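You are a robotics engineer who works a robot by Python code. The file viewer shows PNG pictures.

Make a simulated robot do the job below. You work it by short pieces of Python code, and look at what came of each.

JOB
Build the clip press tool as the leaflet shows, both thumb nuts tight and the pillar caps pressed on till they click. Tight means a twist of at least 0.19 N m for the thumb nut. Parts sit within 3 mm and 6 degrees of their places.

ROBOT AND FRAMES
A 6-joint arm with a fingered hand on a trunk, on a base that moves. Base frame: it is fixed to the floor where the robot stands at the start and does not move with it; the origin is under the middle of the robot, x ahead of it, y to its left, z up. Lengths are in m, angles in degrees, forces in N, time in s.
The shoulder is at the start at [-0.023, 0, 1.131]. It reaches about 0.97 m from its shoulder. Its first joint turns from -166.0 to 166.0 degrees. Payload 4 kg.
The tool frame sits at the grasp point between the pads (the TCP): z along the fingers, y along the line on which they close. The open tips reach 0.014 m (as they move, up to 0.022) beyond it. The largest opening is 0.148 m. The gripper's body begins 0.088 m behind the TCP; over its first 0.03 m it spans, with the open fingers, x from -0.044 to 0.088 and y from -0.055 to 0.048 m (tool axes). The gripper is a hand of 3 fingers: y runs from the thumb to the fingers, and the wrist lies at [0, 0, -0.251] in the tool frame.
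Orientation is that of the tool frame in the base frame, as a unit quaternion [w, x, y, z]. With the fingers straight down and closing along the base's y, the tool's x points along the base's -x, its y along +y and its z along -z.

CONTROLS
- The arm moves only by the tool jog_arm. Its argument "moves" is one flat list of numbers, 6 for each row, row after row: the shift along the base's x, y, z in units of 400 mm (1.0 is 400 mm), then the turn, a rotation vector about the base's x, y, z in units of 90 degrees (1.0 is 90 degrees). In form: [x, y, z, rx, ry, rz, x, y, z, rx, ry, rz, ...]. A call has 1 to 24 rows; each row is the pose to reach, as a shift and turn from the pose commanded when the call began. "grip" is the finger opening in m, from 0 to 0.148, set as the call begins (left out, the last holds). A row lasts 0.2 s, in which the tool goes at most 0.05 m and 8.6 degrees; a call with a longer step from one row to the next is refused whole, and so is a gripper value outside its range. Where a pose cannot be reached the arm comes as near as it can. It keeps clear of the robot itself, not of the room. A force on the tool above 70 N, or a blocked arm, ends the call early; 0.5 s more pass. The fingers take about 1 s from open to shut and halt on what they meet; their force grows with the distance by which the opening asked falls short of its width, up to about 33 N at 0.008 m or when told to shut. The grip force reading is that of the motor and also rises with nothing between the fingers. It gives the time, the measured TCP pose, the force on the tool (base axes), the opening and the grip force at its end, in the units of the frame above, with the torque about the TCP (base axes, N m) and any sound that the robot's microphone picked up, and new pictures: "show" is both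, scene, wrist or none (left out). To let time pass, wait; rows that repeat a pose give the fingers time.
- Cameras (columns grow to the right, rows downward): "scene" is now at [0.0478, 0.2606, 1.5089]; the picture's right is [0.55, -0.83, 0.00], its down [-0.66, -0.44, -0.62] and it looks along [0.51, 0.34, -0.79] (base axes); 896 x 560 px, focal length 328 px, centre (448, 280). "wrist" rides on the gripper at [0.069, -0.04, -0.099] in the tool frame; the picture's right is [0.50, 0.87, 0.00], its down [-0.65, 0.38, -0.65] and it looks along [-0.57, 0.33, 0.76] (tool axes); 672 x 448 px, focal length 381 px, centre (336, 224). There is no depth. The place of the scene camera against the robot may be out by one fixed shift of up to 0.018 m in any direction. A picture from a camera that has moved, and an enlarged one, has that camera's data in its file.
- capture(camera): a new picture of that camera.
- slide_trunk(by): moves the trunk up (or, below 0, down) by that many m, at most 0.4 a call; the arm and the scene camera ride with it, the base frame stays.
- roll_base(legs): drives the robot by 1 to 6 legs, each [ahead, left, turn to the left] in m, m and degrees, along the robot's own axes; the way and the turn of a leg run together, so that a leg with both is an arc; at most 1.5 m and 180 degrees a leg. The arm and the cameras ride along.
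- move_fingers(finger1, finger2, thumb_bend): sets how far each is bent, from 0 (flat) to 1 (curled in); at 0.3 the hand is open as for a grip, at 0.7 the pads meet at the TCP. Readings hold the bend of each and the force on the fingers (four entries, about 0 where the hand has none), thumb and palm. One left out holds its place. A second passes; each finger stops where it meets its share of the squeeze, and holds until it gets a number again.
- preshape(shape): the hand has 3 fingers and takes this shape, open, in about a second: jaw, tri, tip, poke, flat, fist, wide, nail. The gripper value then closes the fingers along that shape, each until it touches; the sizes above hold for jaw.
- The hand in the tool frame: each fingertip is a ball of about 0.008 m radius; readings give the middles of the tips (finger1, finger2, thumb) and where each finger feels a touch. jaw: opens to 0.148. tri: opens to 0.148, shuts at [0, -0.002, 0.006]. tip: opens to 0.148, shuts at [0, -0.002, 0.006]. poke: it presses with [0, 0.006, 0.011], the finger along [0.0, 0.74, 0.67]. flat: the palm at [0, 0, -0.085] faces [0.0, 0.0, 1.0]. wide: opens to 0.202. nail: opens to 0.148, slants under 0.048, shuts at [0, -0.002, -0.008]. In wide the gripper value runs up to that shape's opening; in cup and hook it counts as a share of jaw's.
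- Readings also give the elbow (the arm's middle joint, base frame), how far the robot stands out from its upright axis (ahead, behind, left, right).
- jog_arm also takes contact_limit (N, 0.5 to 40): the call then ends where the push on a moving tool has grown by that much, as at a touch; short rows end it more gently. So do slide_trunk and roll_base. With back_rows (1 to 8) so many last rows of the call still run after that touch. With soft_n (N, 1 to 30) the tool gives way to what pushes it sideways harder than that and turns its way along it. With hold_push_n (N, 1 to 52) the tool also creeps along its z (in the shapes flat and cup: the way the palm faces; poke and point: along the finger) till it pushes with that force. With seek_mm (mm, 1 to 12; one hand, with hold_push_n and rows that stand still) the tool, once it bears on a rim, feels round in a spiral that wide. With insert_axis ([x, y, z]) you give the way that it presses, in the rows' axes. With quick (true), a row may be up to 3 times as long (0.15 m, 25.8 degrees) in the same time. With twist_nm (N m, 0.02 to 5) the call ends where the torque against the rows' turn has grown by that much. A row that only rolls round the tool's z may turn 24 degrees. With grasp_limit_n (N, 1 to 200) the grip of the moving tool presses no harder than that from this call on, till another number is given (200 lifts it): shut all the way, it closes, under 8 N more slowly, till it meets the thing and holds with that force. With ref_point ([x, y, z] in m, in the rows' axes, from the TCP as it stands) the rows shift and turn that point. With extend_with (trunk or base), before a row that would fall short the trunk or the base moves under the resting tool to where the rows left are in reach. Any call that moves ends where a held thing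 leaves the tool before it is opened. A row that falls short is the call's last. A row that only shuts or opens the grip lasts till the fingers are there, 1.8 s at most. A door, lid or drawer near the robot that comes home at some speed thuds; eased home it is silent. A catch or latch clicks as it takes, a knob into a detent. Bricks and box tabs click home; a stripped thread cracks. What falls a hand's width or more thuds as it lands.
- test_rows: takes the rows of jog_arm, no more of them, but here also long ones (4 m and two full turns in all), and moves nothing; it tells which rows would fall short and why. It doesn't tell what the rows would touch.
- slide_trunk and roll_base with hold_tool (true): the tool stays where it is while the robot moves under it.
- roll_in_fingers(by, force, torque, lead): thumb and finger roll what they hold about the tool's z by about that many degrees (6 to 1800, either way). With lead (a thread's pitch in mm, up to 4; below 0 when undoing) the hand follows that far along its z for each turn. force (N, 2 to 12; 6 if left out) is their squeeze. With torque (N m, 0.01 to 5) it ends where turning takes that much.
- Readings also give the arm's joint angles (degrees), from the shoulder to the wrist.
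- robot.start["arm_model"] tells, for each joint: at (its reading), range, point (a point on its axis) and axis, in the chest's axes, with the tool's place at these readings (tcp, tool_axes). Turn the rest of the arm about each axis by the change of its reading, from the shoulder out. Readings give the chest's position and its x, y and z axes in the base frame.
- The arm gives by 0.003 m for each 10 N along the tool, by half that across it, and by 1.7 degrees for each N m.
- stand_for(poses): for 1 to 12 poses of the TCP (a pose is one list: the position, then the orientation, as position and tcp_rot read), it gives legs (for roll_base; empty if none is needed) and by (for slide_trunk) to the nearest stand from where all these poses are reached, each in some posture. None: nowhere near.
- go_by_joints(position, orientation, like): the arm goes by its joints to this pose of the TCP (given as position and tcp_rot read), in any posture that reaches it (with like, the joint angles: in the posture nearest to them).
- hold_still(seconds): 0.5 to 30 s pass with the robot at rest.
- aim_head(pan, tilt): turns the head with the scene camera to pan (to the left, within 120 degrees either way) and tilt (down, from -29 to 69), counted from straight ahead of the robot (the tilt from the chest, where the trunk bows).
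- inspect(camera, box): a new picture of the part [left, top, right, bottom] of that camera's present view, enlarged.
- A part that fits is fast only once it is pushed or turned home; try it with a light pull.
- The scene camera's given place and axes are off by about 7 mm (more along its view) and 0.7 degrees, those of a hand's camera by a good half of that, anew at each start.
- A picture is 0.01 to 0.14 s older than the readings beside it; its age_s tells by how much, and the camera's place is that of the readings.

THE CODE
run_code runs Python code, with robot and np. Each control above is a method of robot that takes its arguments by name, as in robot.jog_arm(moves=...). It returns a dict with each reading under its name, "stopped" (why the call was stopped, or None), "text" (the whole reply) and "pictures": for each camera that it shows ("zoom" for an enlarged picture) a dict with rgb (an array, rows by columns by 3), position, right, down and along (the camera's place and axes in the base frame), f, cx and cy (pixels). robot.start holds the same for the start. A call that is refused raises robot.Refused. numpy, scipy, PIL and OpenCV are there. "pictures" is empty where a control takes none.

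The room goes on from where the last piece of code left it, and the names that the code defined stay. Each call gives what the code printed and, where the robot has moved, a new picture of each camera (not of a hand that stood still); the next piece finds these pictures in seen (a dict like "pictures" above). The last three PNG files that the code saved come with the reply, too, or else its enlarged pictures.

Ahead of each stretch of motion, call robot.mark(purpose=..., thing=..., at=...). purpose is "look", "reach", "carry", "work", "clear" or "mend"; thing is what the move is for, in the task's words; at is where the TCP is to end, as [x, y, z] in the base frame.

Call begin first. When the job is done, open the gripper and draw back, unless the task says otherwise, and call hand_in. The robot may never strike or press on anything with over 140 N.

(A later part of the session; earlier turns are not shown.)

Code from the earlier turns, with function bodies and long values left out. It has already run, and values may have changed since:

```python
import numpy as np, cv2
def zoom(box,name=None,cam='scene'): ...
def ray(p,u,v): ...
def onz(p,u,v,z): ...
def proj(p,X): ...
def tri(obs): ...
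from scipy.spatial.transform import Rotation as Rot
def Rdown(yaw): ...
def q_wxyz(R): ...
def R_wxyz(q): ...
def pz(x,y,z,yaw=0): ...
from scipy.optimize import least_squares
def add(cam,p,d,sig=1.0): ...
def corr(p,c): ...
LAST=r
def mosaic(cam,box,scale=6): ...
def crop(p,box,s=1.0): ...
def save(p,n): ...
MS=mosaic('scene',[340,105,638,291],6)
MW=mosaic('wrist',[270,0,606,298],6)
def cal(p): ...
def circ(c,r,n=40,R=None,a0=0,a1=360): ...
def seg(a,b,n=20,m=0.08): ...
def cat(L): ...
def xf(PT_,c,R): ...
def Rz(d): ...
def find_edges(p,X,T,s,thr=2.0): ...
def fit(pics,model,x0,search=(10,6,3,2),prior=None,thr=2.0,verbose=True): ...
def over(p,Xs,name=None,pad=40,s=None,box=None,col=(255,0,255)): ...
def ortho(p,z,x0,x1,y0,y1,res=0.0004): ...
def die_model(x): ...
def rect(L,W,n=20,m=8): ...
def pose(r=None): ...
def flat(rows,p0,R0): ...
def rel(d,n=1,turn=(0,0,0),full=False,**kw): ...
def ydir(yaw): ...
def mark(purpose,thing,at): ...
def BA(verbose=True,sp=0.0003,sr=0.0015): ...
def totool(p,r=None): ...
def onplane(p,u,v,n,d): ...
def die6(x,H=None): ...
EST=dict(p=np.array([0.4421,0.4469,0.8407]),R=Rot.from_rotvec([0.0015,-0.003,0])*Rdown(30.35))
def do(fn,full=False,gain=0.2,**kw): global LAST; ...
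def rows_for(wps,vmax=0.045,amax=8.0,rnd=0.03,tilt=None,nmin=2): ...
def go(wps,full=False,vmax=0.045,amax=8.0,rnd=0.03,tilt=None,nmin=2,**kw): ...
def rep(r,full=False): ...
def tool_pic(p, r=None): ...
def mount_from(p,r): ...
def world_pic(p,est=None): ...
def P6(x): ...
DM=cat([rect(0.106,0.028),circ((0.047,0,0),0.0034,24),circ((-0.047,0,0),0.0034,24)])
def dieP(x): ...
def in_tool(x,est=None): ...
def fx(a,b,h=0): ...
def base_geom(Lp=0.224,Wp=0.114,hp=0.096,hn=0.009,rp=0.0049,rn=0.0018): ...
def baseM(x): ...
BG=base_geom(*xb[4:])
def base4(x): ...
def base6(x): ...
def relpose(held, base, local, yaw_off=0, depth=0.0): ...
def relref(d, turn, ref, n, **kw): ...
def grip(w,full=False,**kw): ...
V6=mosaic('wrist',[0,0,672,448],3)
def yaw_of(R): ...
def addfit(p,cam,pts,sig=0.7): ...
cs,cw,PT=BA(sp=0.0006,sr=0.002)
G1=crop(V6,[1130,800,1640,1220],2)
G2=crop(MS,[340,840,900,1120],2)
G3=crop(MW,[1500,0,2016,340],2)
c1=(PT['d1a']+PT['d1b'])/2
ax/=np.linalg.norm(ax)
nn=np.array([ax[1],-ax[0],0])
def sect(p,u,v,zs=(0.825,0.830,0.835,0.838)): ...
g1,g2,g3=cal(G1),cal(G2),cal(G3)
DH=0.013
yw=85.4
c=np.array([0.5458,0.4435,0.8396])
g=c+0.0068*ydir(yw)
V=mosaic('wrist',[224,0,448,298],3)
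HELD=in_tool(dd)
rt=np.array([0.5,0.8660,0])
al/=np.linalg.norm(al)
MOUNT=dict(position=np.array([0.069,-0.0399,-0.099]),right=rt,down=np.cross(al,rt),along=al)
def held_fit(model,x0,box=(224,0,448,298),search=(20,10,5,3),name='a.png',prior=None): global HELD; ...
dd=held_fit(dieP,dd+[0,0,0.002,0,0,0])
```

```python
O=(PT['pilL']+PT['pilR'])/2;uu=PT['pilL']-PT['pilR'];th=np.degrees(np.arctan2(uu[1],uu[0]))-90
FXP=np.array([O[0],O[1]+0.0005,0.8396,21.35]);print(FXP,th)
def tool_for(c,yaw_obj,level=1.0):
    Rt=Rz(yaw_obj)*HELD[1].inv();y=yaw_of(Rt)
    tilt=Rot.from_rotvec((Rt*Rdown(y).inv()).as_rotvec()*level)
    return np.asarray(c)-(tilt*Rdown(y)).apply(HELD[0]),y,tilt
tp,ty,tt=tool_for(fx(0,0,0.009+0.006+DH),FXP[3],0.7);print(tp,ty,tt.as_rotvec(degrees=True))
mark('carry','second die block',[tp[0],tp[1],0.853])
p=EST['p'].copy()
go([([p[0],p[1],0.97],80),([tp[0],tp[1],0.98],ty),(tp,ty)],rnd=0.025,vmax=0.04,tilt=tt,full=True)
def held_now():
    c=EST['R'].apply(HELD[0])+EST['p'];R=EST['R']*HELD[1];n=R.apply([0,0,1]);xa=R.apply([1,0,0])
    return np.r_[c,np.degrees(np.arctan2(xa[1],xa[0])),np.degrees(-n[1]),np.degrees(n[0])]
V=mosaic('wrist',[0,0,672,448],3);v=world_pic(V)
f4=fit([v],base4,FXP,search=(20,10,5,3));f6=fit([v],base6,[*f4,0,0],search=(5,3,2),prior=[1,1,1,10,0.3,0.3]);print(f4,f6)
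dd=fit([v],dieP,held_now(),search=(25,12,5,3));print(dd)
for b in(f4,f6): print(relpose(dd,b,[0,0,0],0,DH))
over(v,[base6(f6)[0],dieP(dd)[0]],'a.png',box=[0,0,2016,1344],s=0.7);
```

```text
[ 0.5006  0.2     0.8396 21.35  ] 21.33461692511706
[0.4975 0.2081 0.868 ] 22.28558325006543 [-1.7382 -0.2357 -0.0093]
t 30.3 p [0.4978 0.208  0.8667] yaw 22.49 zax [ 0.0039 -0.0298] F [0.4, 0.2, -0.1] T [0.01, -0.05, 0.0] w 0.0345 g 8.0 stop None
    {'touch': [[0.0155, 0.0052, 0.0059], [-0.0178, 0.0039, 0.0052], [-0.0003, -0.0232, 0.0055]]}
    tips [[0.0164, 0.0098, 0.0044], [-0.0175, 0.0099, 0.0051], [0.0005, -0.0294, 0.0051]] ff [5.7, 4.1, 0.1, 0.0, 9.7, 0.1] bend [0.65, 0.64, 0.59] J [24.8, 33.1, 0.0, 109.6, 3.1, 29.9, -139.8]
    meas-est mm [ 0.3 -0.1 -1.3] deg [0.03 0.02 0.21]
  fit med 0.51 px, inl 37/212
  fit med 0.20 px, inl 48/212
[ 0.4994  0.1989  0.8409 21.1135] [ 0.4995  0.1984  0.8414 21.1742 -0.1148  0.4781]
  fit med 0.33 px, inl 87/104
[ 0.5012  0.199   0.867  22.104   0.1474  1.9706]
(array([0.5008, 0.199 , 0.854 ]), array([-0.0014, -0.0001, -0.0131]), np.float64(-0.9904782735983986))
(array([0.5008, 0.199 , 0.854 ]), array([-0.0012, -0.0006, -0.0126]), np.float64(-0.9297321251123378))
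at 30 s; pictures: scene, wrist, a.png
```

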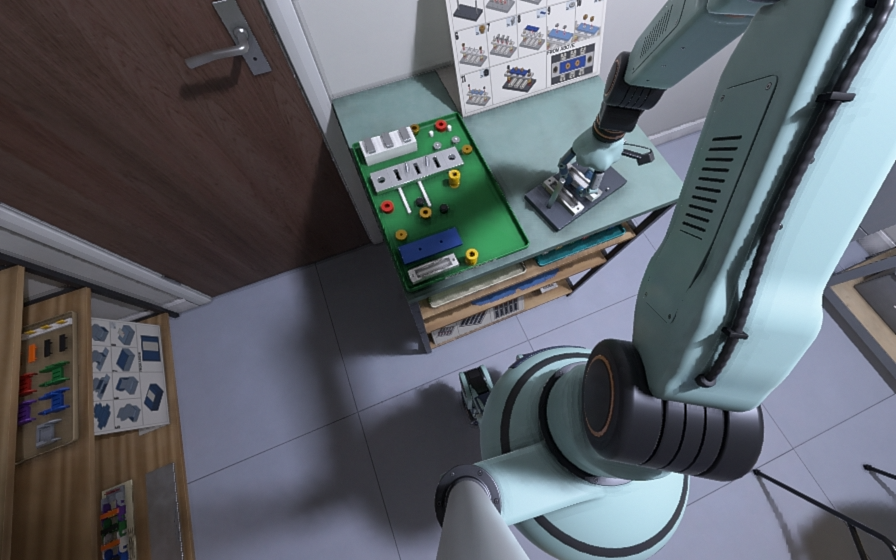

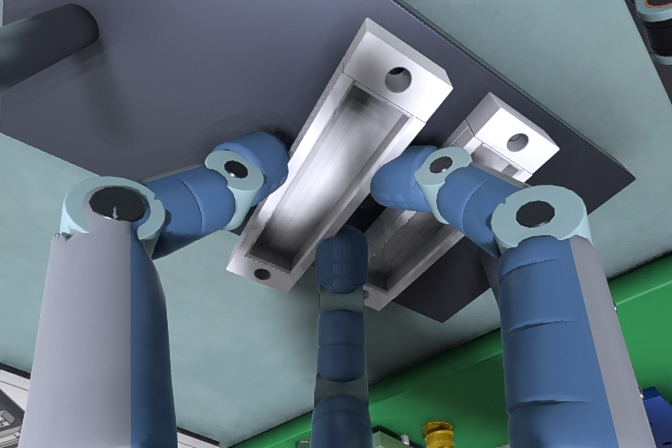

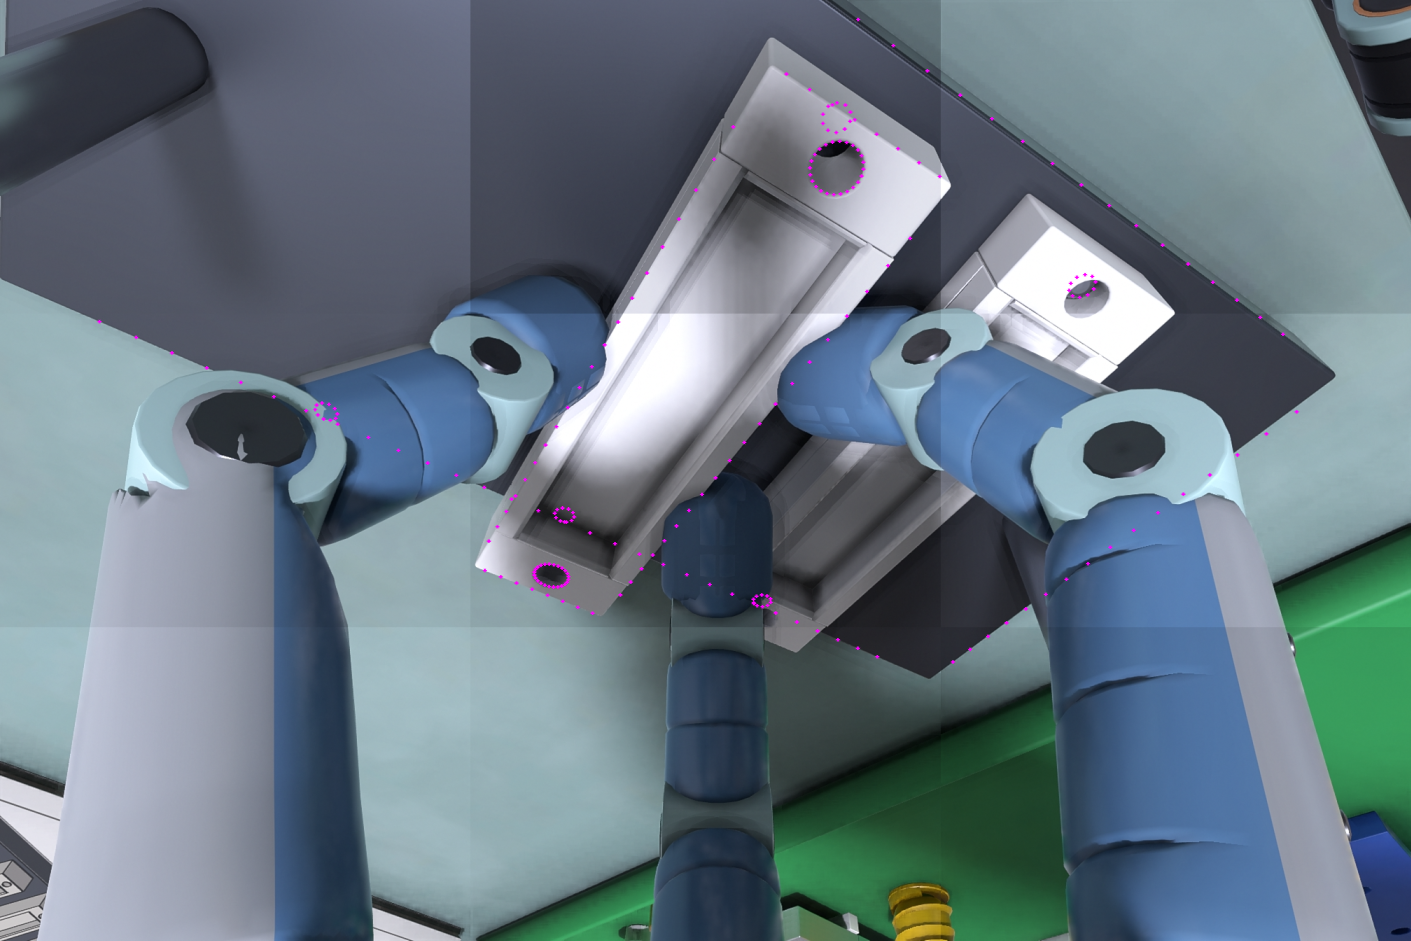

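```python
Lp,Wp=0.2234,0.1154
def pnp(p,s,pts,x0,prior=(1,1,1,30,0.3,0.3)):
    L=np.array([a for a,b in pts],float);uv=np.array([b for a,b in pts],float)/s
    x0=np.r_[x0,0,0][:6]
    def res(x):
        c,R=P6(x);return np.r_[(proj(p,R.apply(L)+c)-uv).ravel(),(x-x0)/np.array(prior)]
    so=least_squares(res,x0,x_scale='jac');print('  pnp res',np.round(so.fun[:-6],1));return so.x
x=pnp(v,0.7,[((-Wp/2,Lp/2,0),(1335,375)),((Wp/2,Lp/2,0),(929,678)),((-0.047,0.05,DH),(1086,297)),((-0.053,0.064,DH),(1175,313)),((0.053,0.064,DH),(796,653))],FXP);print(x)
BG2=cat([BG,xf(DM,(0,0.05,DH),Rz(0))])
def base6b(x): return xf(BG2,*P6(x))
f6=fit([v],base6b,x,search=(4,3,2),prior=[1,1,1,10,0.3,0.3]);print(f6,relpose(dd,f6,[0,0,0],0,DH))
over(v,[base6b(f6)[0],dieP(dd)[0]],'a.png',box=[0,0,2016,1344],s=0.7);
```

```text
pnp res [ 0.4  0.3 -1.3  1.9 -1.   2.6  0.6 -2.8  1.2 -1.8]
[ 0.5005  0.1985  0.8421 21.4529 -0.582  -0.2056]
  fit med 0.28 px, inl 113/316
[ 0.5003  0.1985  0.8421 21.1795 -0.4212 -0.3039] (array([0.5008, 0.199 , 0.854 ]), array([-0.0005, -0.0006, -0.0119]), np.float64(-0.924497269891873))
at 30 s; pictures: a.png
```

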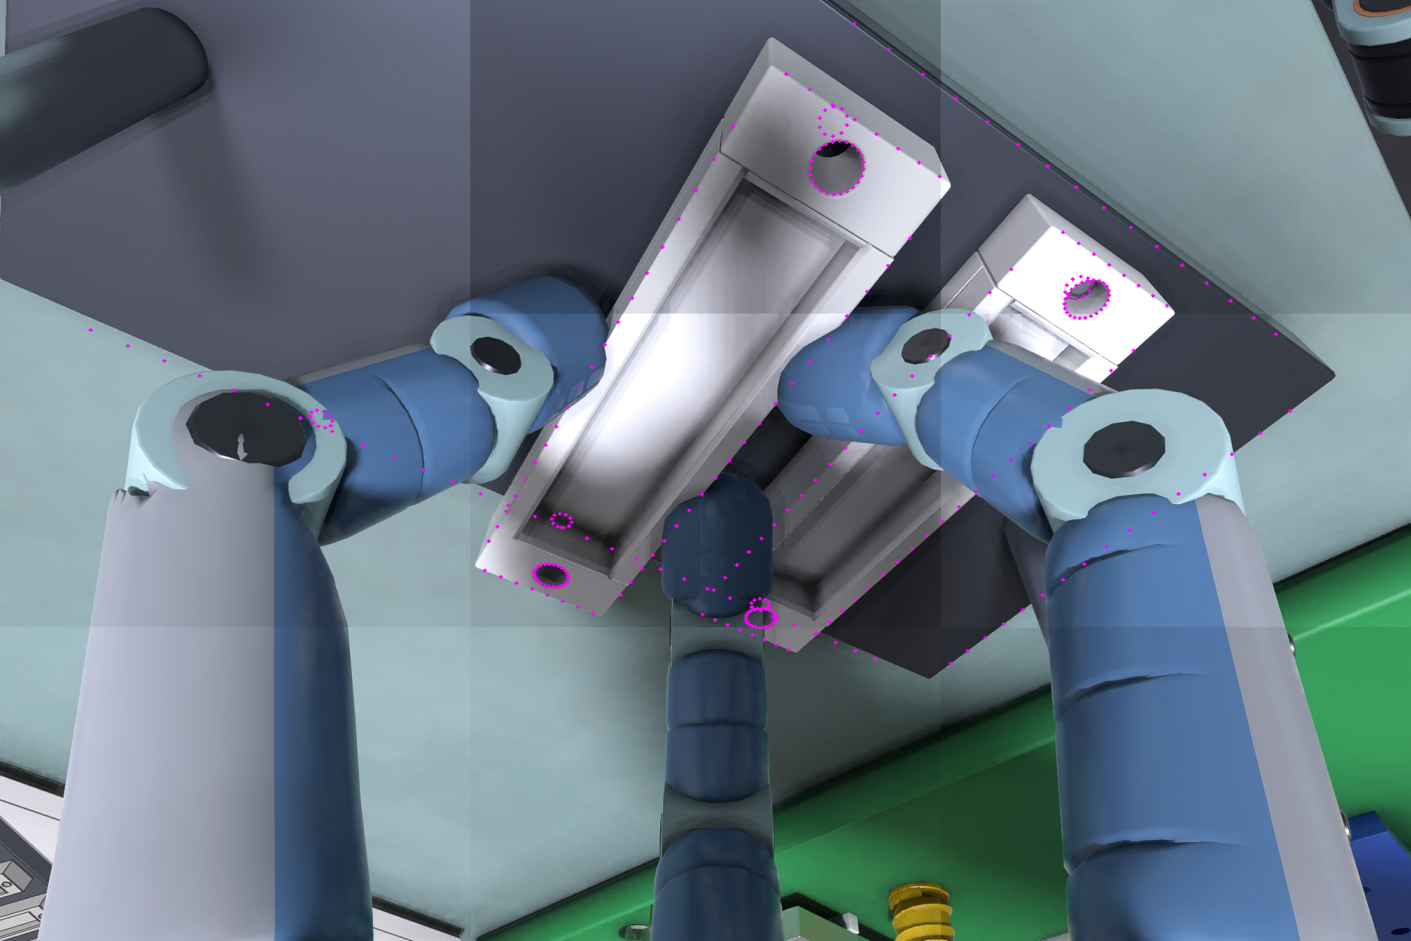

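```python
def pnp(p,s,pts,x0,lines=(),prior=(1,1,1,30,0.3,0.3)):
    L=np.array([a for a,b in pts],float);uv=np.array([b for a,b in pts],float)/s
    x0=np.r_[x0,0,0][:6]
    def res(x):
        c,R=P6(x);o=list((proj(p,R.apply(L)+c)-uv).ravel())
        for a,b,q in lines:
            A_,B_=proj(p,R.apply([a,b])+c);t=(B_-A_)/np.linalg.norm(B_-A_);q=np.array(q)/s-A_;o.append(t[0]*q[1]-t[1]*q[0])
        return np.r_[o,(x-x0)/np.array(prior)]
    so=least_squares(res,x0,x_scale='jac');print('  pnp res',np.round(so.fun[:-6],1));return so.x
far=((Wp/2,-0.05,0),(Wp/2,0.05,0))
x=pnp(v,0.7,[((-Wp/2,Lp/2,0),(1335,375)),((Wp/2,Lp/2,0),(929,678)),((-0.047,0.05,DH),(1086,297)),((-0.053,0.064,DH),(1175,313)),((0.053,0.064,DH),(796,653))],FXP,lines=[(*far,(100,321)),(*far,(205,368)),(*far,(500,494))]);print(x)
pt,dv,dy=relpose(dd,x,[0,0,0],0,DH);print(dv,dy)
r=relref([dv[0],dv[1],dv[2]+0.0105],[-dd[4]*0.6,-dd[5]*0.6,dy],pt-EST['p'],2)
r=rel([0,0,-0.0125],n=5,contact_limit=4,full=True)
V=mosaic('wrist',[0,0,672,448],2);v=world_pic(V)
d5=fit([v],dieP,held_now(),search=(16,8,4,2));print(d5)
over(v,[dieP(d5)[0]],'a.png',box=[0,0,1344,896],s=1);
```

```text
pnp res [ 0.3  3.7 -1.1  2.3 -0.4  0.9  0.3 -3.4  1.9 -5.4 -1.7  0.5 -1.1]
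[ 0.5001  0.1991  0.8403 21.1852  0.1479 -0.0084]
[-0.0006  0.     -0.0138] -0.9187607559691315
t 31.0 p [0.4983 0.2071 0.865 ] yaw 21.44 zax [ 0.0228 -0.0344] F [0.2, -0.7, -1.1] T [0.02, 0.0, -0.02] w 0.0361 g 7.8 stop None
    {'touch': [[0.0162, 0.0048, 0.006], [-0.018, 0.0052, 0.004], [-0.0002, -0.0228, 0.0061]]}
    meas-est mm [ 1.5 -1.1  0.6] deg [-0.14  0.08  0.07]
t 32.8 p [0.4968 0.2083 0.8535] yaw 21.44 zax [ 0.0232 -0.0363] F [0.6, 0.2, 0.8] T [0.02, 0.01, 0.01] w 0.0369 g 7.8 stop stopped in row 5: the force on the tool changed by as much as was asked; the commanded pose now lies on the row's line, as far along as the tool got
    {'touch': [[0.0162, 0.0054, 0.0061], [-0.018, 0.0055, 0.0045], [-0.0003, -0.0229, 0.0046]]}
    tips [[0.0164, 0.0098, 0.0044], [-0.0181, 0.0102, 0.004], [0.0002, -0.0283, 0.0058]] ff [6.0, 4.3, 0.0, 0.0, 10.4, 0.0] bend [0.65, 0.64, 0.59] J [24.8, 34.3, 0.0, 110.7, 3.9, 26.4, -139.3]
  fit med 0.21 px, inl 95/104
[ 0.5005  0.199   0.8538 21.0208  1.028   0.1386]
at 33 s; pictures: scene, wrist, a.png
```

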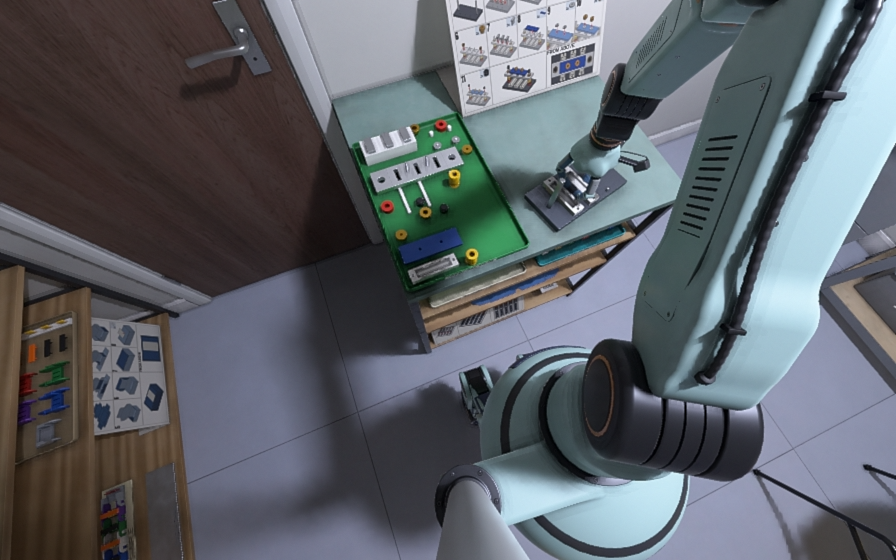

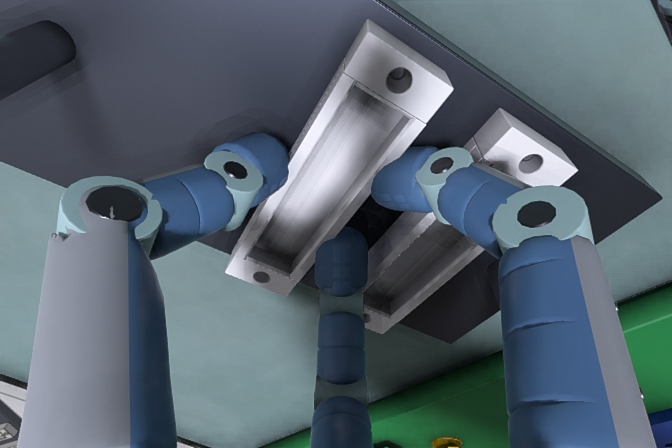

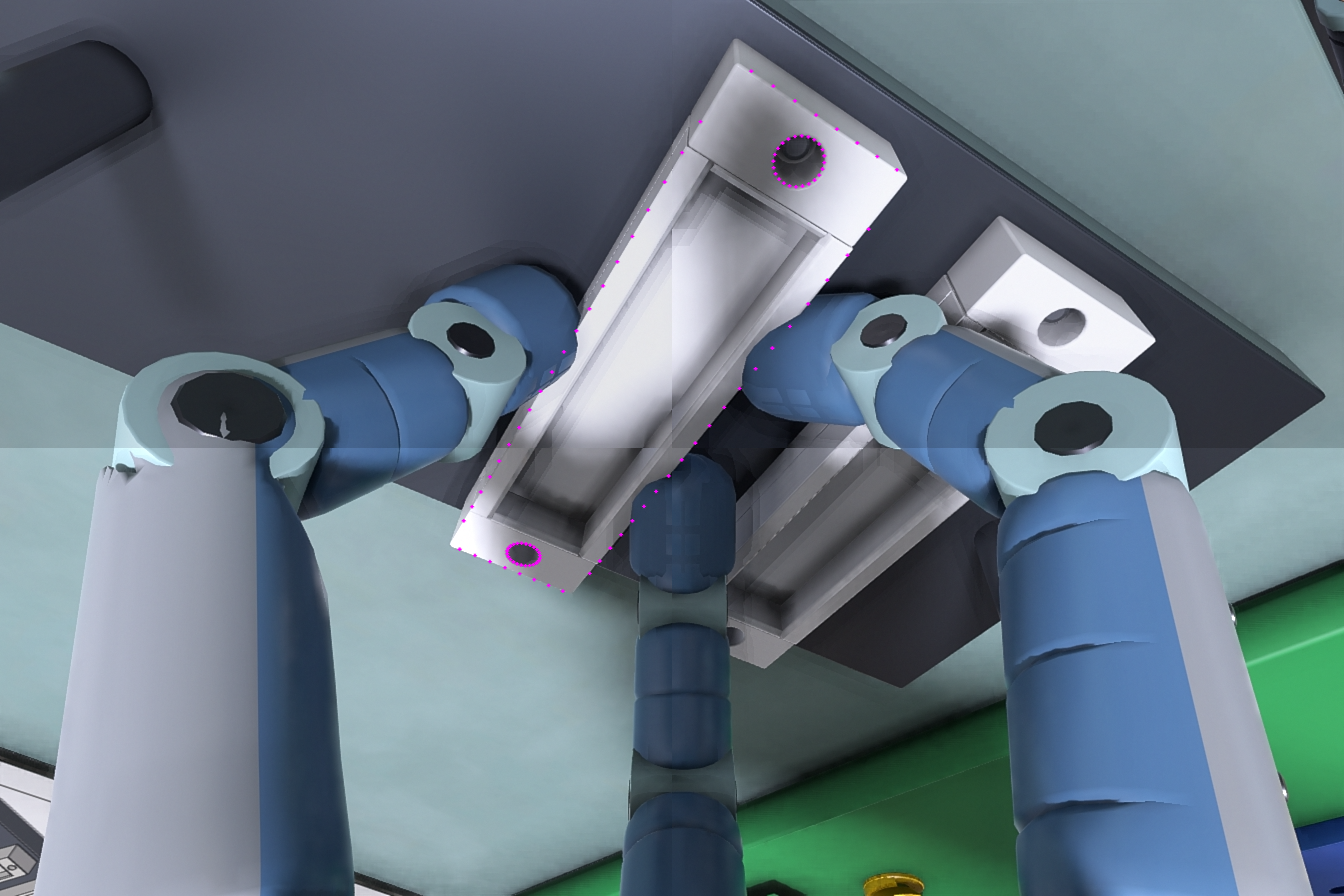

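```python
p=EST['p'].copy()
mark('clear','second die block',[p[0],p[1],0.965])
rel([0,0,0.001],n=3,grip=0.047)
yw=np.degrees(np.arctan2(-ax[1],-ax[0]));g=c1+nn*(-0.021+0.0313);print(yw,g)
mark('reach','third die block',[g[0],g[1],0.842])
go([([p[0],p[1],0.975],18),([g[0]+0.01,g[1]-0.02,0.965],yw+5),([g[0],g[1],0.875],yw)],rnd=0.03,full=True)
V7=mosaic('wrist',[0,0,672,448],3);E7=dict(EST);v=world_pic(V7)
dd=fit([v],die6,[*c1,yw],search=(20,10,5,3));print(dd,c1,v['position']-cal(V7)['position'])
over(v,[die6(dd)[0]],'a.png',box=[0,0,2016,1344],s=0.7)
S7=mosaic('scene',[500,145,649,238],6);save(S7,'b.png')
```

```text
t 34.2 p [0.4972 0.2077 0.8542] yaw 21.44 zax [ 0.0248 -0.034 ] F [0.0, 0.4, 0.5] T [0.02, 0.0, -0.02] w 0.0467 g 0.1 stop None
    meas-est mm [ 0.1 -0.3 -0.3] deg [-0.09 -0.05  0.05]
-81.6897191505161 [0.3984 0.5788 0.8398]
t 38.2 p [0.3991 0.5797 0.8748] yaw -81.72 zax [-0.0028 -0.0002] F [0.2, 0.4, 1.2] T [0.03, 0.02, -0.03] w 0.0467 g 0.0 stop None
    tips [[0.0265, 0.0158, 0.0066], [-0.0271, 0.0153, 0.0063], [0.0003, -0.031, 0.0058]] ff [0.0, 0.0, 0.0, 0.0, 0.1, 0.1] bend [0.57, 0.58, 0.57] J [-26.1, 23.6, 0.0, 129.6, -9.2, 20.7, 26.4]
    meas-est mm [ 0.7  0.9 -0.2] deg [-0.01  0.16 -0.04]
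  fit med 0.48 px, inl 79/96
[  0.3873   0.5783   0.8404 -81.4929] [0.3882 0.5773 0.8398] [-0.002   0.0002 -0.0003]
at 38 s; pictures: scene, wrist, a.png, b.png
```

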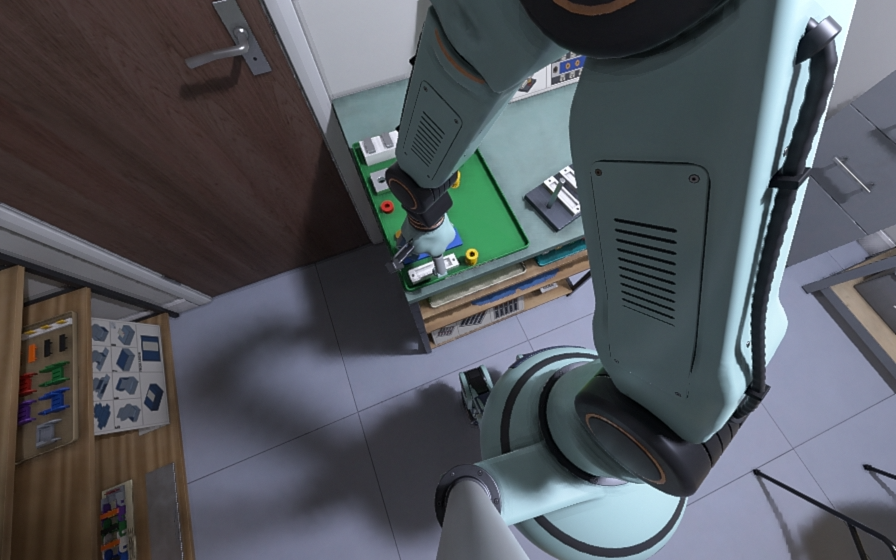

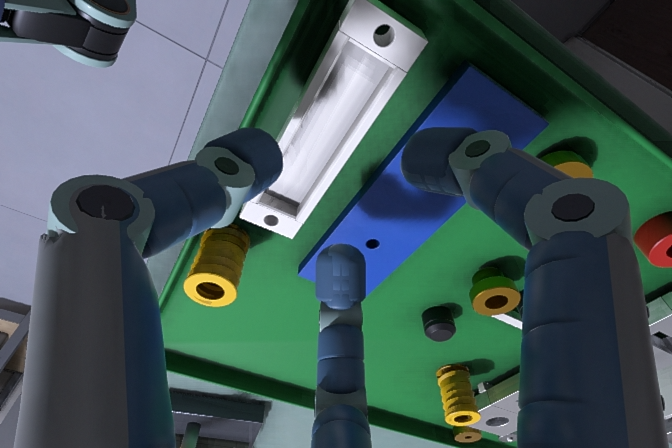

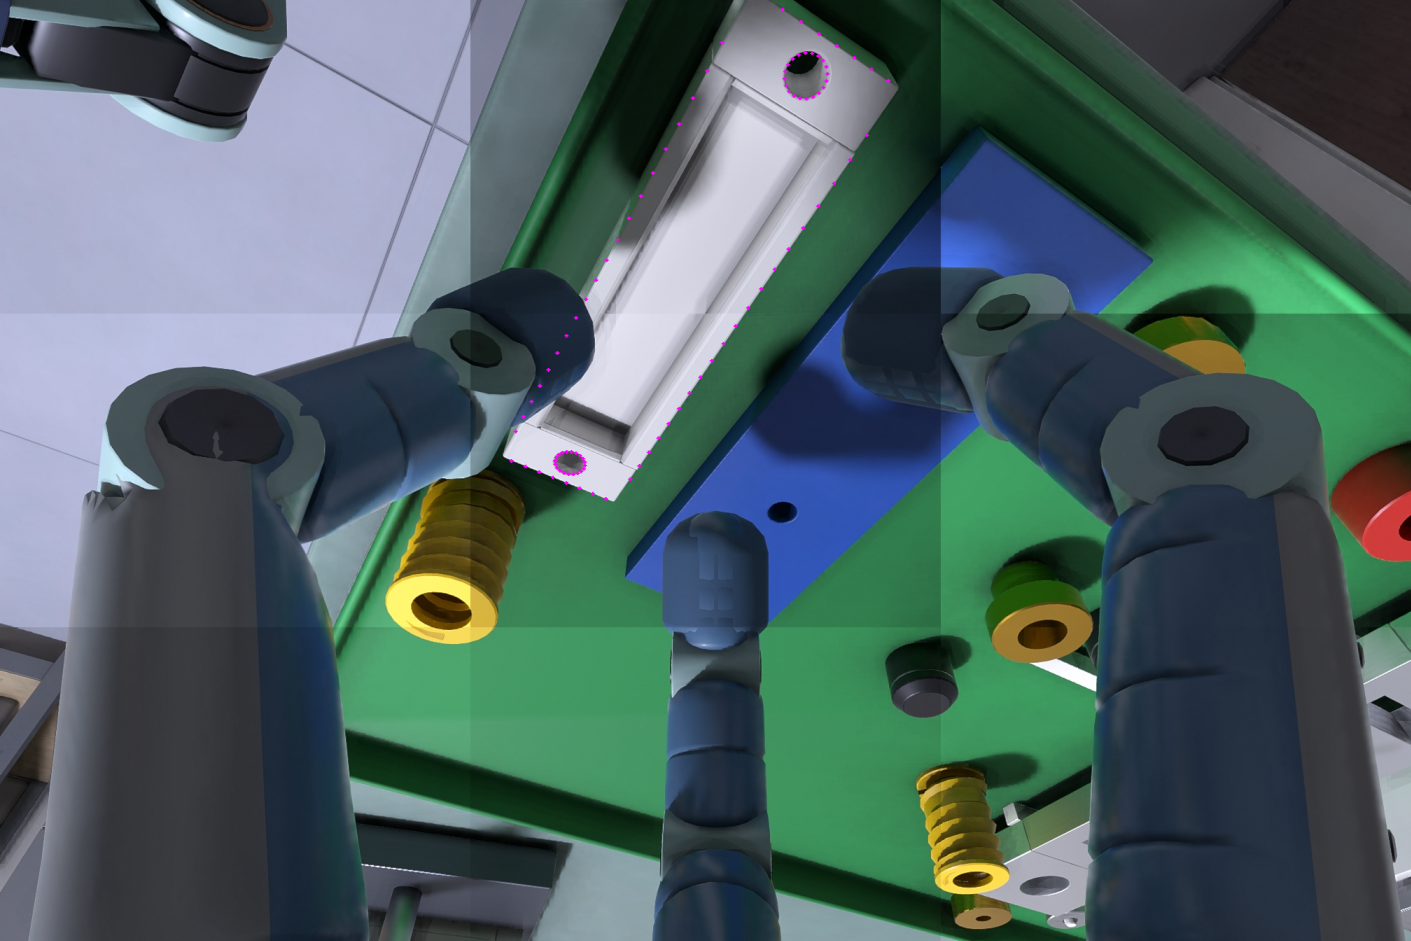

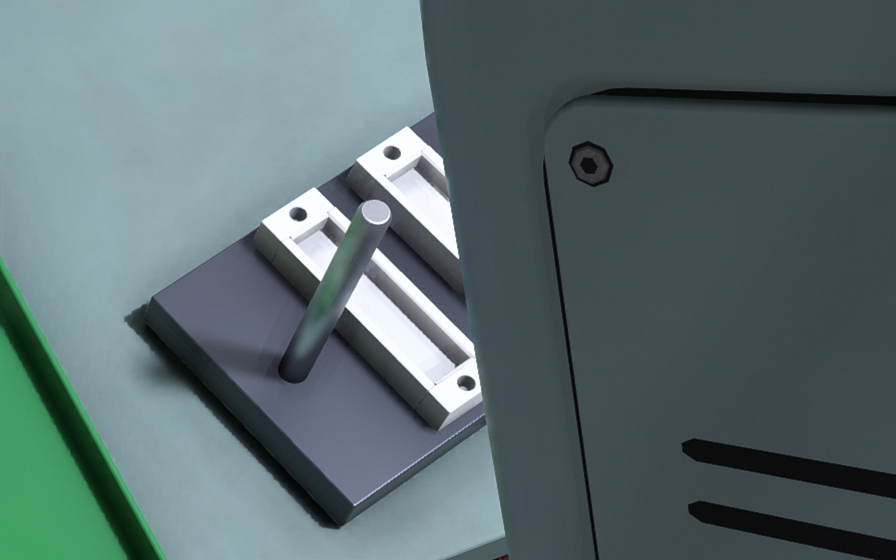

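```python
def raw_pic(p,est,wp=0.25):
    q=dict(p);q['position']=(1-wp)*(est['R'].apply(MOUNT['position'])+est['p'])+wp*p['position']
    for k in('right','down','along'): q[k]=0.5*est['R'].apply(MOUNT[k])+0.5*p[k]
    return q
E=crop(raw_pic(V7,E7),[0,0,2016,1344],0.7)
add('wrist',E,dict(d1b=(806,76),d1a=(570,463),bl1=(782,512),blNR=(626,575),blFL=(1153,261),spr1=(441,609),bush1=(1042,634),cap2=(922,698),spr2=(972,879),nut2=(983,918),holeR=(1044,885)),1.0)
cs,cw,PT=BA(sp=0.0006,sr=0.002)
v=world_pic(V7);dd=fit([v],die6,dd,search=(10,5,3));print(dd)
c=dd[:3];yw=dd[3];nn=ydir(yw)
def at(n,z): q=c+nn*(n+0.0296);return [q[0],q[1],z]
go([(at(-0.0215,c[2]+0.011),yw)],vmax=0.012,grip=0.0435,full=True)
go([(at(-0.0162,c[2]+0.011),yw)],vmax=0.003,full=True)
V=mosaic('wrist',[224,0,448,298],3);v=world_pic(V)
d2_=fit([v],die6,dd+np.r_[nn*0.003,0],search=(25,12,5,3));print(d2_,'moved',(d2_[:3]-c)@nn)
over(v,[die6(d2_)[0]],'a.png');
```

```text
rms 0.4777938027875376 max 3.881070344366435 
cs [-0.0041  0.0029 -0.0035 -0.0076  0.0034 -0.0058 -0.0006  0.0076 -0.0012] 
cw [-0.0008 -0.0008 -0.0052 -0.0065 -0.0046 -0.0056] +- [0.0005 0.0007 0.0008 0.0016 0.0016 0.0019]
[[-0.11 -0.1   0.02  0.34  0.03  0.07]
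 [ 0.01  0.05  0.02 -0.64  0.39 -0.73]
 [ 0.05  0.09 -0.06 -0.14 -0.21  0.31]
 [ 0.    0.28 -0.01 -0.61  0.46  0.79]
 [ 0.06  0.02  0.46  0.42 -1.06 -0.21]
 [ 0.83  0.4  -0.36 -1.2   1.23 -0.27]
 [ 0.13  0.12  0.41 -0.05  0.51 -0.21]
 [-0.21 -0.05  0.09  0.48 -0.38  0.24]
 [-0.11 -0.89 -0.5  -0.4  -0.87 -0.55]
 [-0.67 -0.06 -0.18  0.44 -0.54 -0.57]]
  fit med 0.49 px, inl 78/96
[  0.3876   0.5781   0.8403 -81.4241]
t 39.3 p [0.3958 0.5802 0.851 ] yaw -81.72 zax [-0.0028 -0.0002] F [-0.3, -1.4, 1.2] T [0.01, -0.02, -0.01] w 0.0429 g 0.1 stop None
    tips [[0.0261, 0.015, 0.0066], [-0.0254, 0.0154, 0.0048], [-0.0004, -0.0298, 0.0063]] ff [0.0, 0.0, 0.0, 0.0, 0.0, 0.0] bend [0.58, 0.59, 0.59] J [-26.2, 27.1, 0.0, 130.0, -11.1, 16.9, 28.4]
    meas-est mm [ 0.2  0.9 -0.3] deg [-0.01  0.16 -0.3 ]
t 40.5 p [0.4012 0.5801 0.8513] yaw -81.72 zax [-0.0013 -0.0015] F [-0.4, -0.4, -0.5] T [0.01, 0.01, 0.0] w 0.0429 g 0.1 stop None
    tips [[0.0261, 0.015, 0.0066], [-0.0254, 0.0154, 0.0048], [-0.0004, -0.0298, 0.0063]] ff [0.0, 0.0, 0.1, 0.0, 0.1, 0.0] bend [0.58, 0.59, 0.59] J [-25.8, 27.3, 0.0, 129.2, -10.6, 17.4, 27.5]
    meas-est mm [0.4 0.  0. ] deg [-0.09  0.07 -0.3 ]
  fit med 0.33 px, inl 80/96
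[  0.3882   0.5794   0.8402 -81.2059] moved 0.0007725486981501117
at 41 s; pictures: scene, wrist, a.png
```

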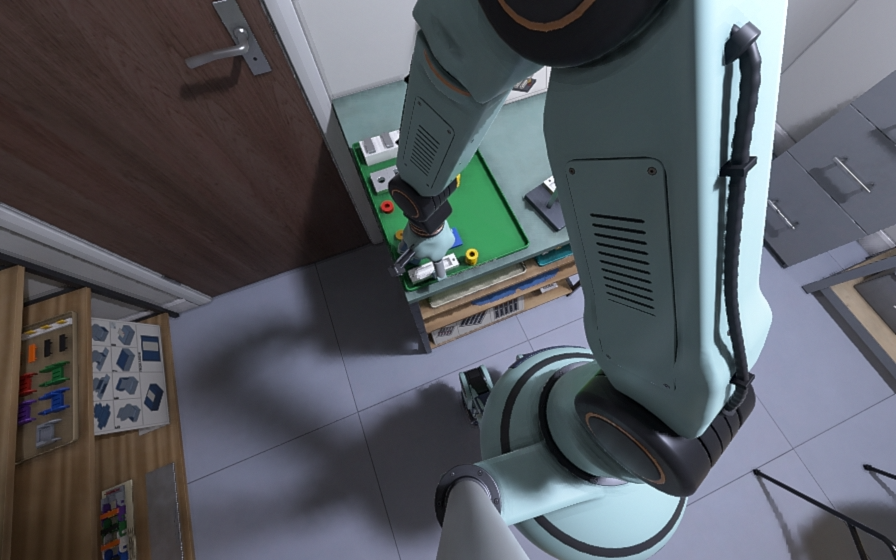

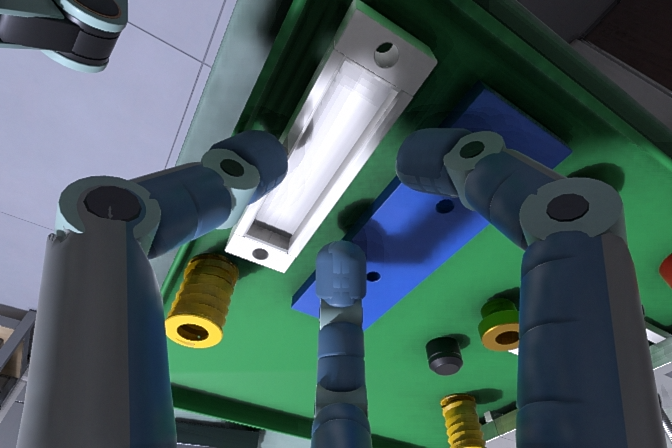

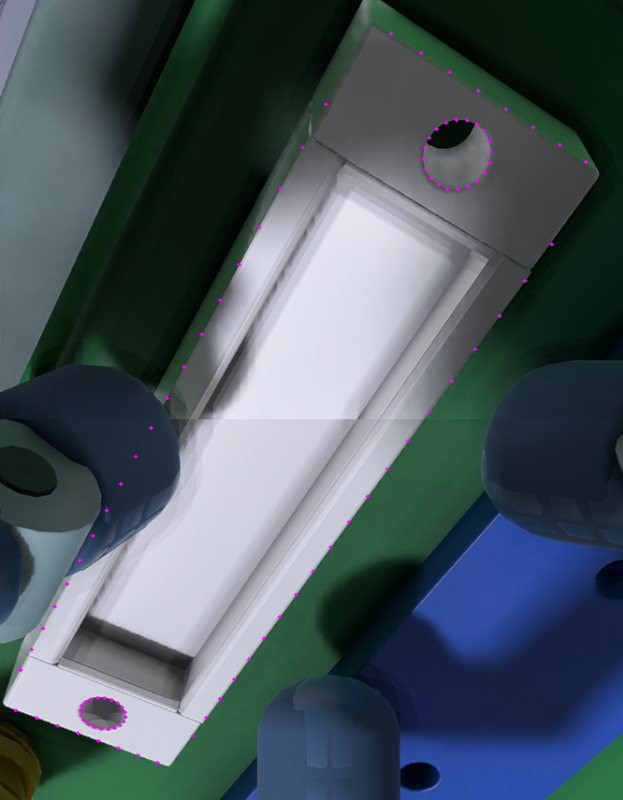

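```python
BLM=cat([rect(0.135,0.044,24,10),circ((0.025,0,0),0.0034,20),circ((-0.025,0,0),0.0034,20)])
def blue4(x): return xf(BLM,x[:3],Rz(x[3]))
def blueD(x): return xf(cat([rect(x[4],x[5],24,10),circ((0.025,0,0),x[6],20),circ((-0.025,0,0),x[6],20)]),x[:3],Rz(x[3]))
cb=(PT['bl1']+PT['bl2'])/2
xbl=fit([cal(MS),cal(MW)],blueD,[*cb,96.9,0.135,0.044,0.0034],search=(5,3,2));print(xbl)
BLM=cat([rect(xbl[4],xbl[5],24,10),circ((0.025,0,0),xbl[6],20),circ((-0.025,0,0),xbl[6],20)])
v7=world_pic(V7,E7)
b7=fit([v7],blue4,xbl[:4],search=(10,5,3));
V8=mosaic('wrist',[0,0,672,448],3);v8=world_pic(V8)
b8=fit([v8],blue4,b7,search=(12,5,3));d8=fit([v8],die6,d2_,search=(5,3))
print(b7,b8,dd,d8);print('gap before',(b7-dd)[:3]@nn,'now',(b8-d8)[:3]@nn)
over(v8,[blue4(b8)[0],die6(d8)[0]],'a.png',box=[0,0,2016,1344],s=0.7)
S8=mosaic('scene',[370,215,519,308],6);save(S8,'b.png');print(LAST['text'])
```

```text
fit med 0.23 px, inl 195/216
[ 0.4437  0.5708  0.8344 96.8821  0.1358  0.0438  0.0036]
  fit med 0.18 px, inl 75/108
  fit med 0.54 px, inl 73/108
  fit med 0.31 px, inl 81/96
[ 0.4433  0.5714  0.8349 96.9522] [ 0.4445  0.5721  0.8339 97.238 ] [  0.3876   0.5781   0.8403 -81.4241] [  0.3882   0.5794   0.8402 -81.2034]
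gap before 0.05411979124196113 now 0.05461481064789595
t: 40.5
position: [0.4012, 0.5801, 0.8513]
tcp_rot: [0.0, 0.654, 0.756, -0.001]
contact_force: [-0.4, -0.4, -0.5]
ft_torque: [0.01, 0.01, 0.0]
gripper_width: 0.0429
grasp_force: 0.1
shape: jaw
bend: [0.58, 0.59, 0.59]
finger forces: [0.0, 0.0, 0.1, 0.0, 0.1, 0.0]
fingertips: [[0.0261, 0.015, 0.0066], [-0.0254, 0.0154, 0.0048], [-0.0004, -0.0298, 0.0063]]
joint angles: [-25.8, 27.3, 0.0, 129.2, -10.6, 17.4, 27.5]
elbow: [0.286, 0.5073, 1.4162]
joints allow a turn about the tool's z of: [140.0, -200.0]
trunk travel left (down, up): [-0.28, 0.036]
robot x, y, heading: [0.0862, 0.415, 0.0]
stands out: [0.375, 0.274, 0.344, 0.26]
chest position: [0.0319, 0.4142, 1.1355]
chest axes: [[0.992, 0.0015, -0.1261], [-0.0016, 1.0, 0.0], [0.1261, 0.0002, 0.992]]
head pan, tilt: [-15.1, 68.8]
at 41 s; pictures: a.png, b.png
```

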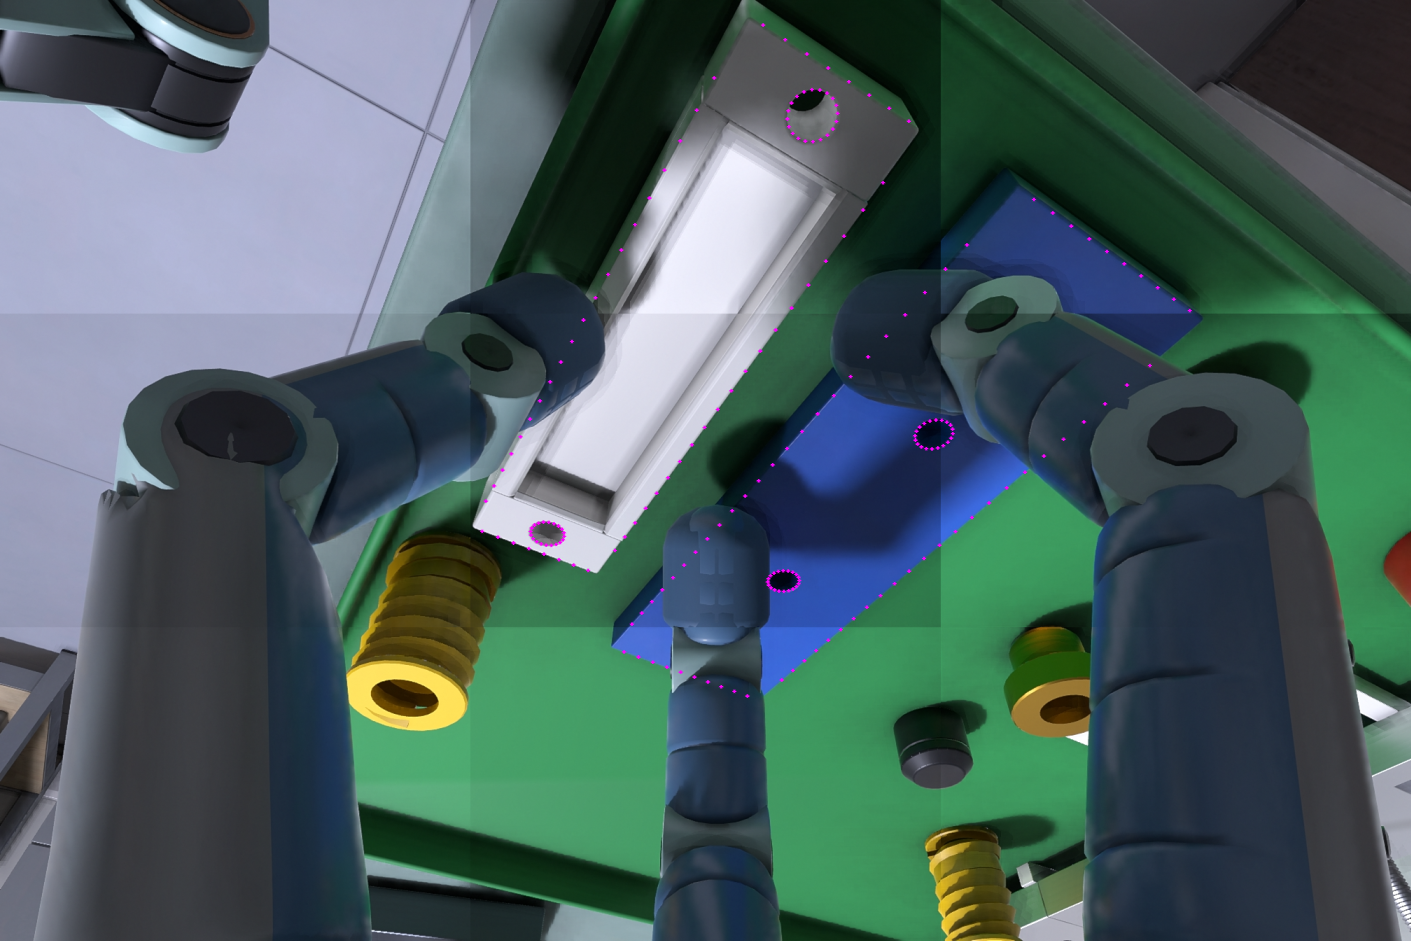

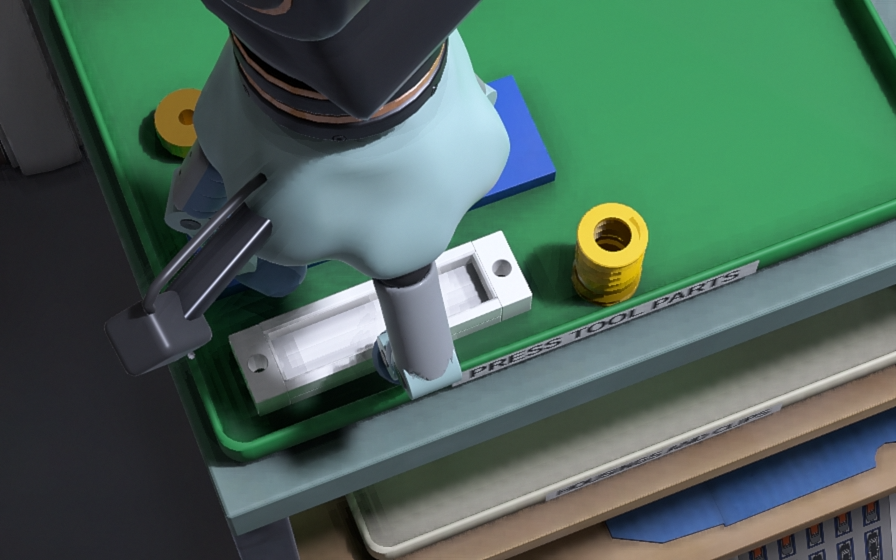

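```python
c=d8[:3]
q=at(-0.0203,0);dq=np.r_[q[:2]-EST['p'][:2],0]
m=[]
for f,z in[(0.7,-0.0005),(1,-0.003),(1,-0.006),(1,-0.0095)]: m+=[dq[0]*f/0.4,dq[1]*f/0.4,z/0.4,0,0,0]
r=do(robot.jog_arm,True,moves=[float(x) for x in m],contact_limit=8)
V=mosaic('wrist',[224,0,448,298],3);v=world_pic(V)
d9=fit([v],die6,d8,search=(25,12,5,3));print(d9,in_tool(np.r_[d9,0,0])[0])
over(v,[die6(d9)[0]],'a.png');
```

```text
t 41.8 p [0.3988 0.5802 0.8418] yaw -81.72 zax [-0.0028 -0.0002] F [2.8, -0.4, 2.5] T [-0.03, 0.0, 0.0] w 0.0434 g 0.1 stop None
    {'touch': [[0.0263, 0.0086, 0.0052], [-0.027, 0.014, 0.0081], [0.0001, -0.0337, 0.0052]]}
    tips [[0.0261, 0.015, 0.0066], [-0.0254, 0.0154, 0.0048], [0.0004, -0.0277, 0.0047]] ff [0.3, 0.5, 0.0, 0.0, 3.2, 0.0] bend [0.58, 0.59, 0.59] J [-26.2, 28.6, 0.0, 129.4, -11.6, 16.0, 29.0]
    meas-est mm [ 1.5 -0.6  0. ] deg [ 0.01  0.15 -0.24]
  fit med 0.36 px, inl 54/96
[  0.3896   0.5815   0.8416 -81.2577] [ 0.0018 -0.0075  0.0002]
at 42 s; pictures: scene, wrist, a.png
```

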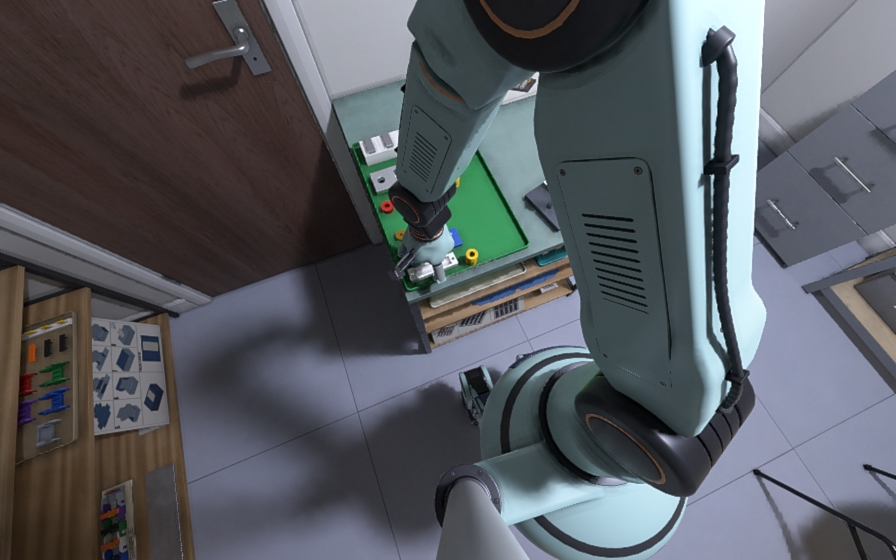

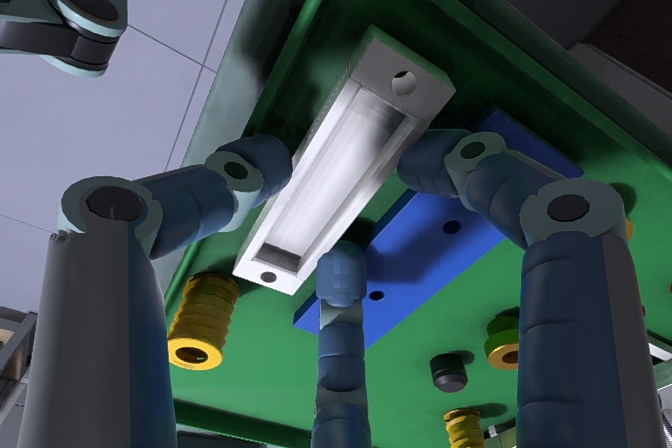

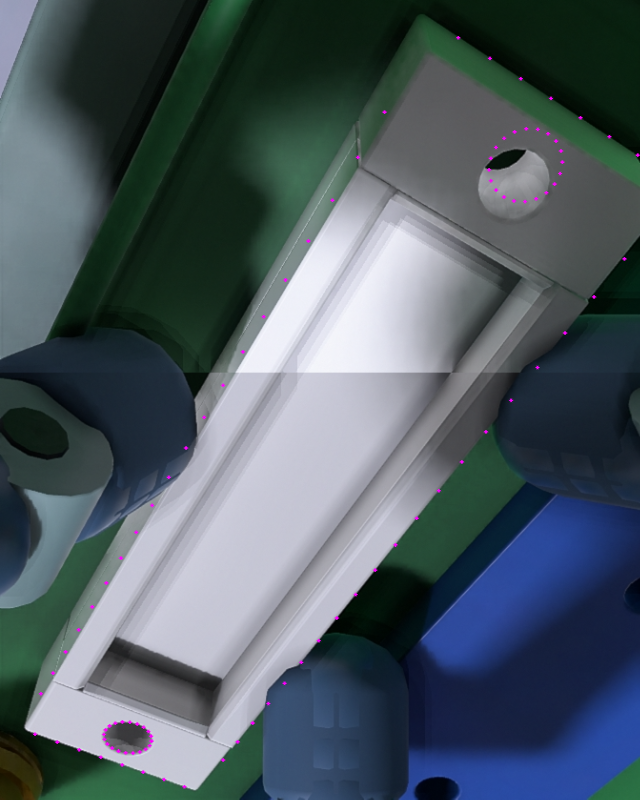

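```python
r=rel(np.r_[nn[:2]*0.001,0],n=2,grip=0.0,grasp_limit_n=8,full=True)
r=rel([0,0,0],n=4,full=True)
V=mosaic('wrist',[224,0,448,298],3);v=world_pic(V)
save(V,'a.png')
```

```text
t 42.7 p [0.3992 0.5805 0.8414] yaw -81.72 zax [-0.0028 -0.0002] F [1.7, 0.7, 2.6] T [0.03, 0.07, 0.0] w 0.0389 g 7.0 stop None
    {'touch': [[0.0211, 0.0062, 0.0059], None, [-0.0004, -0.0305, 0.0047]]}
    tips [[0.0209, 0.013, 0.0062], [-0.0248, 0.0141, 0.0062], [0.0004, -0.0277, 0.0047]] ff [2.1, 0.1, 0.0, 0.0, 4.5, 0.0] bend [0.61, 0.59, 0.59] J [-26.1, 28.7, 0.0, 129.3, -11.4, 16.1, 28.7]
    meas-est mm [ 0.9 -0.5 -0.4] deg [ 0.01  0.15 -0.24]
t 43.7 p [0.3978 0.5819 0.8421] yaw -81.72 zax [-0.0028 -0.0002] F [-0.8, 0.0, 1.4] T [0.0, 0.06, 0.01] w 0.0361 g 7.6 stop None
    {'mean force': [0.23, 0.17, 0.86], 'touch': [[0.0155, 0.006, 0.0047], [-0.0175, 0.006, 0.0035], [0.0009, -0.0216, 0.0056]]}
    tips [[0.0153, 0.0119, 0.0038], [-0.018, 0.0119, 0.004], [-0.0008, -0.0273, 0.0069]] ff [4.3, 2.9, 0.0, 0.0, 7.3, 0.1] bend [0.65, 0.64, 0.59] J [-26.1, 28.7, 0.0, 129.3, -11.7, 15.9, 28.9]
    meas-est mm [-0.5  0.9  0.3] deg [ 0.01  0.15 -0.24]
at 44 s; pictures: scene, wrist, a.png
```

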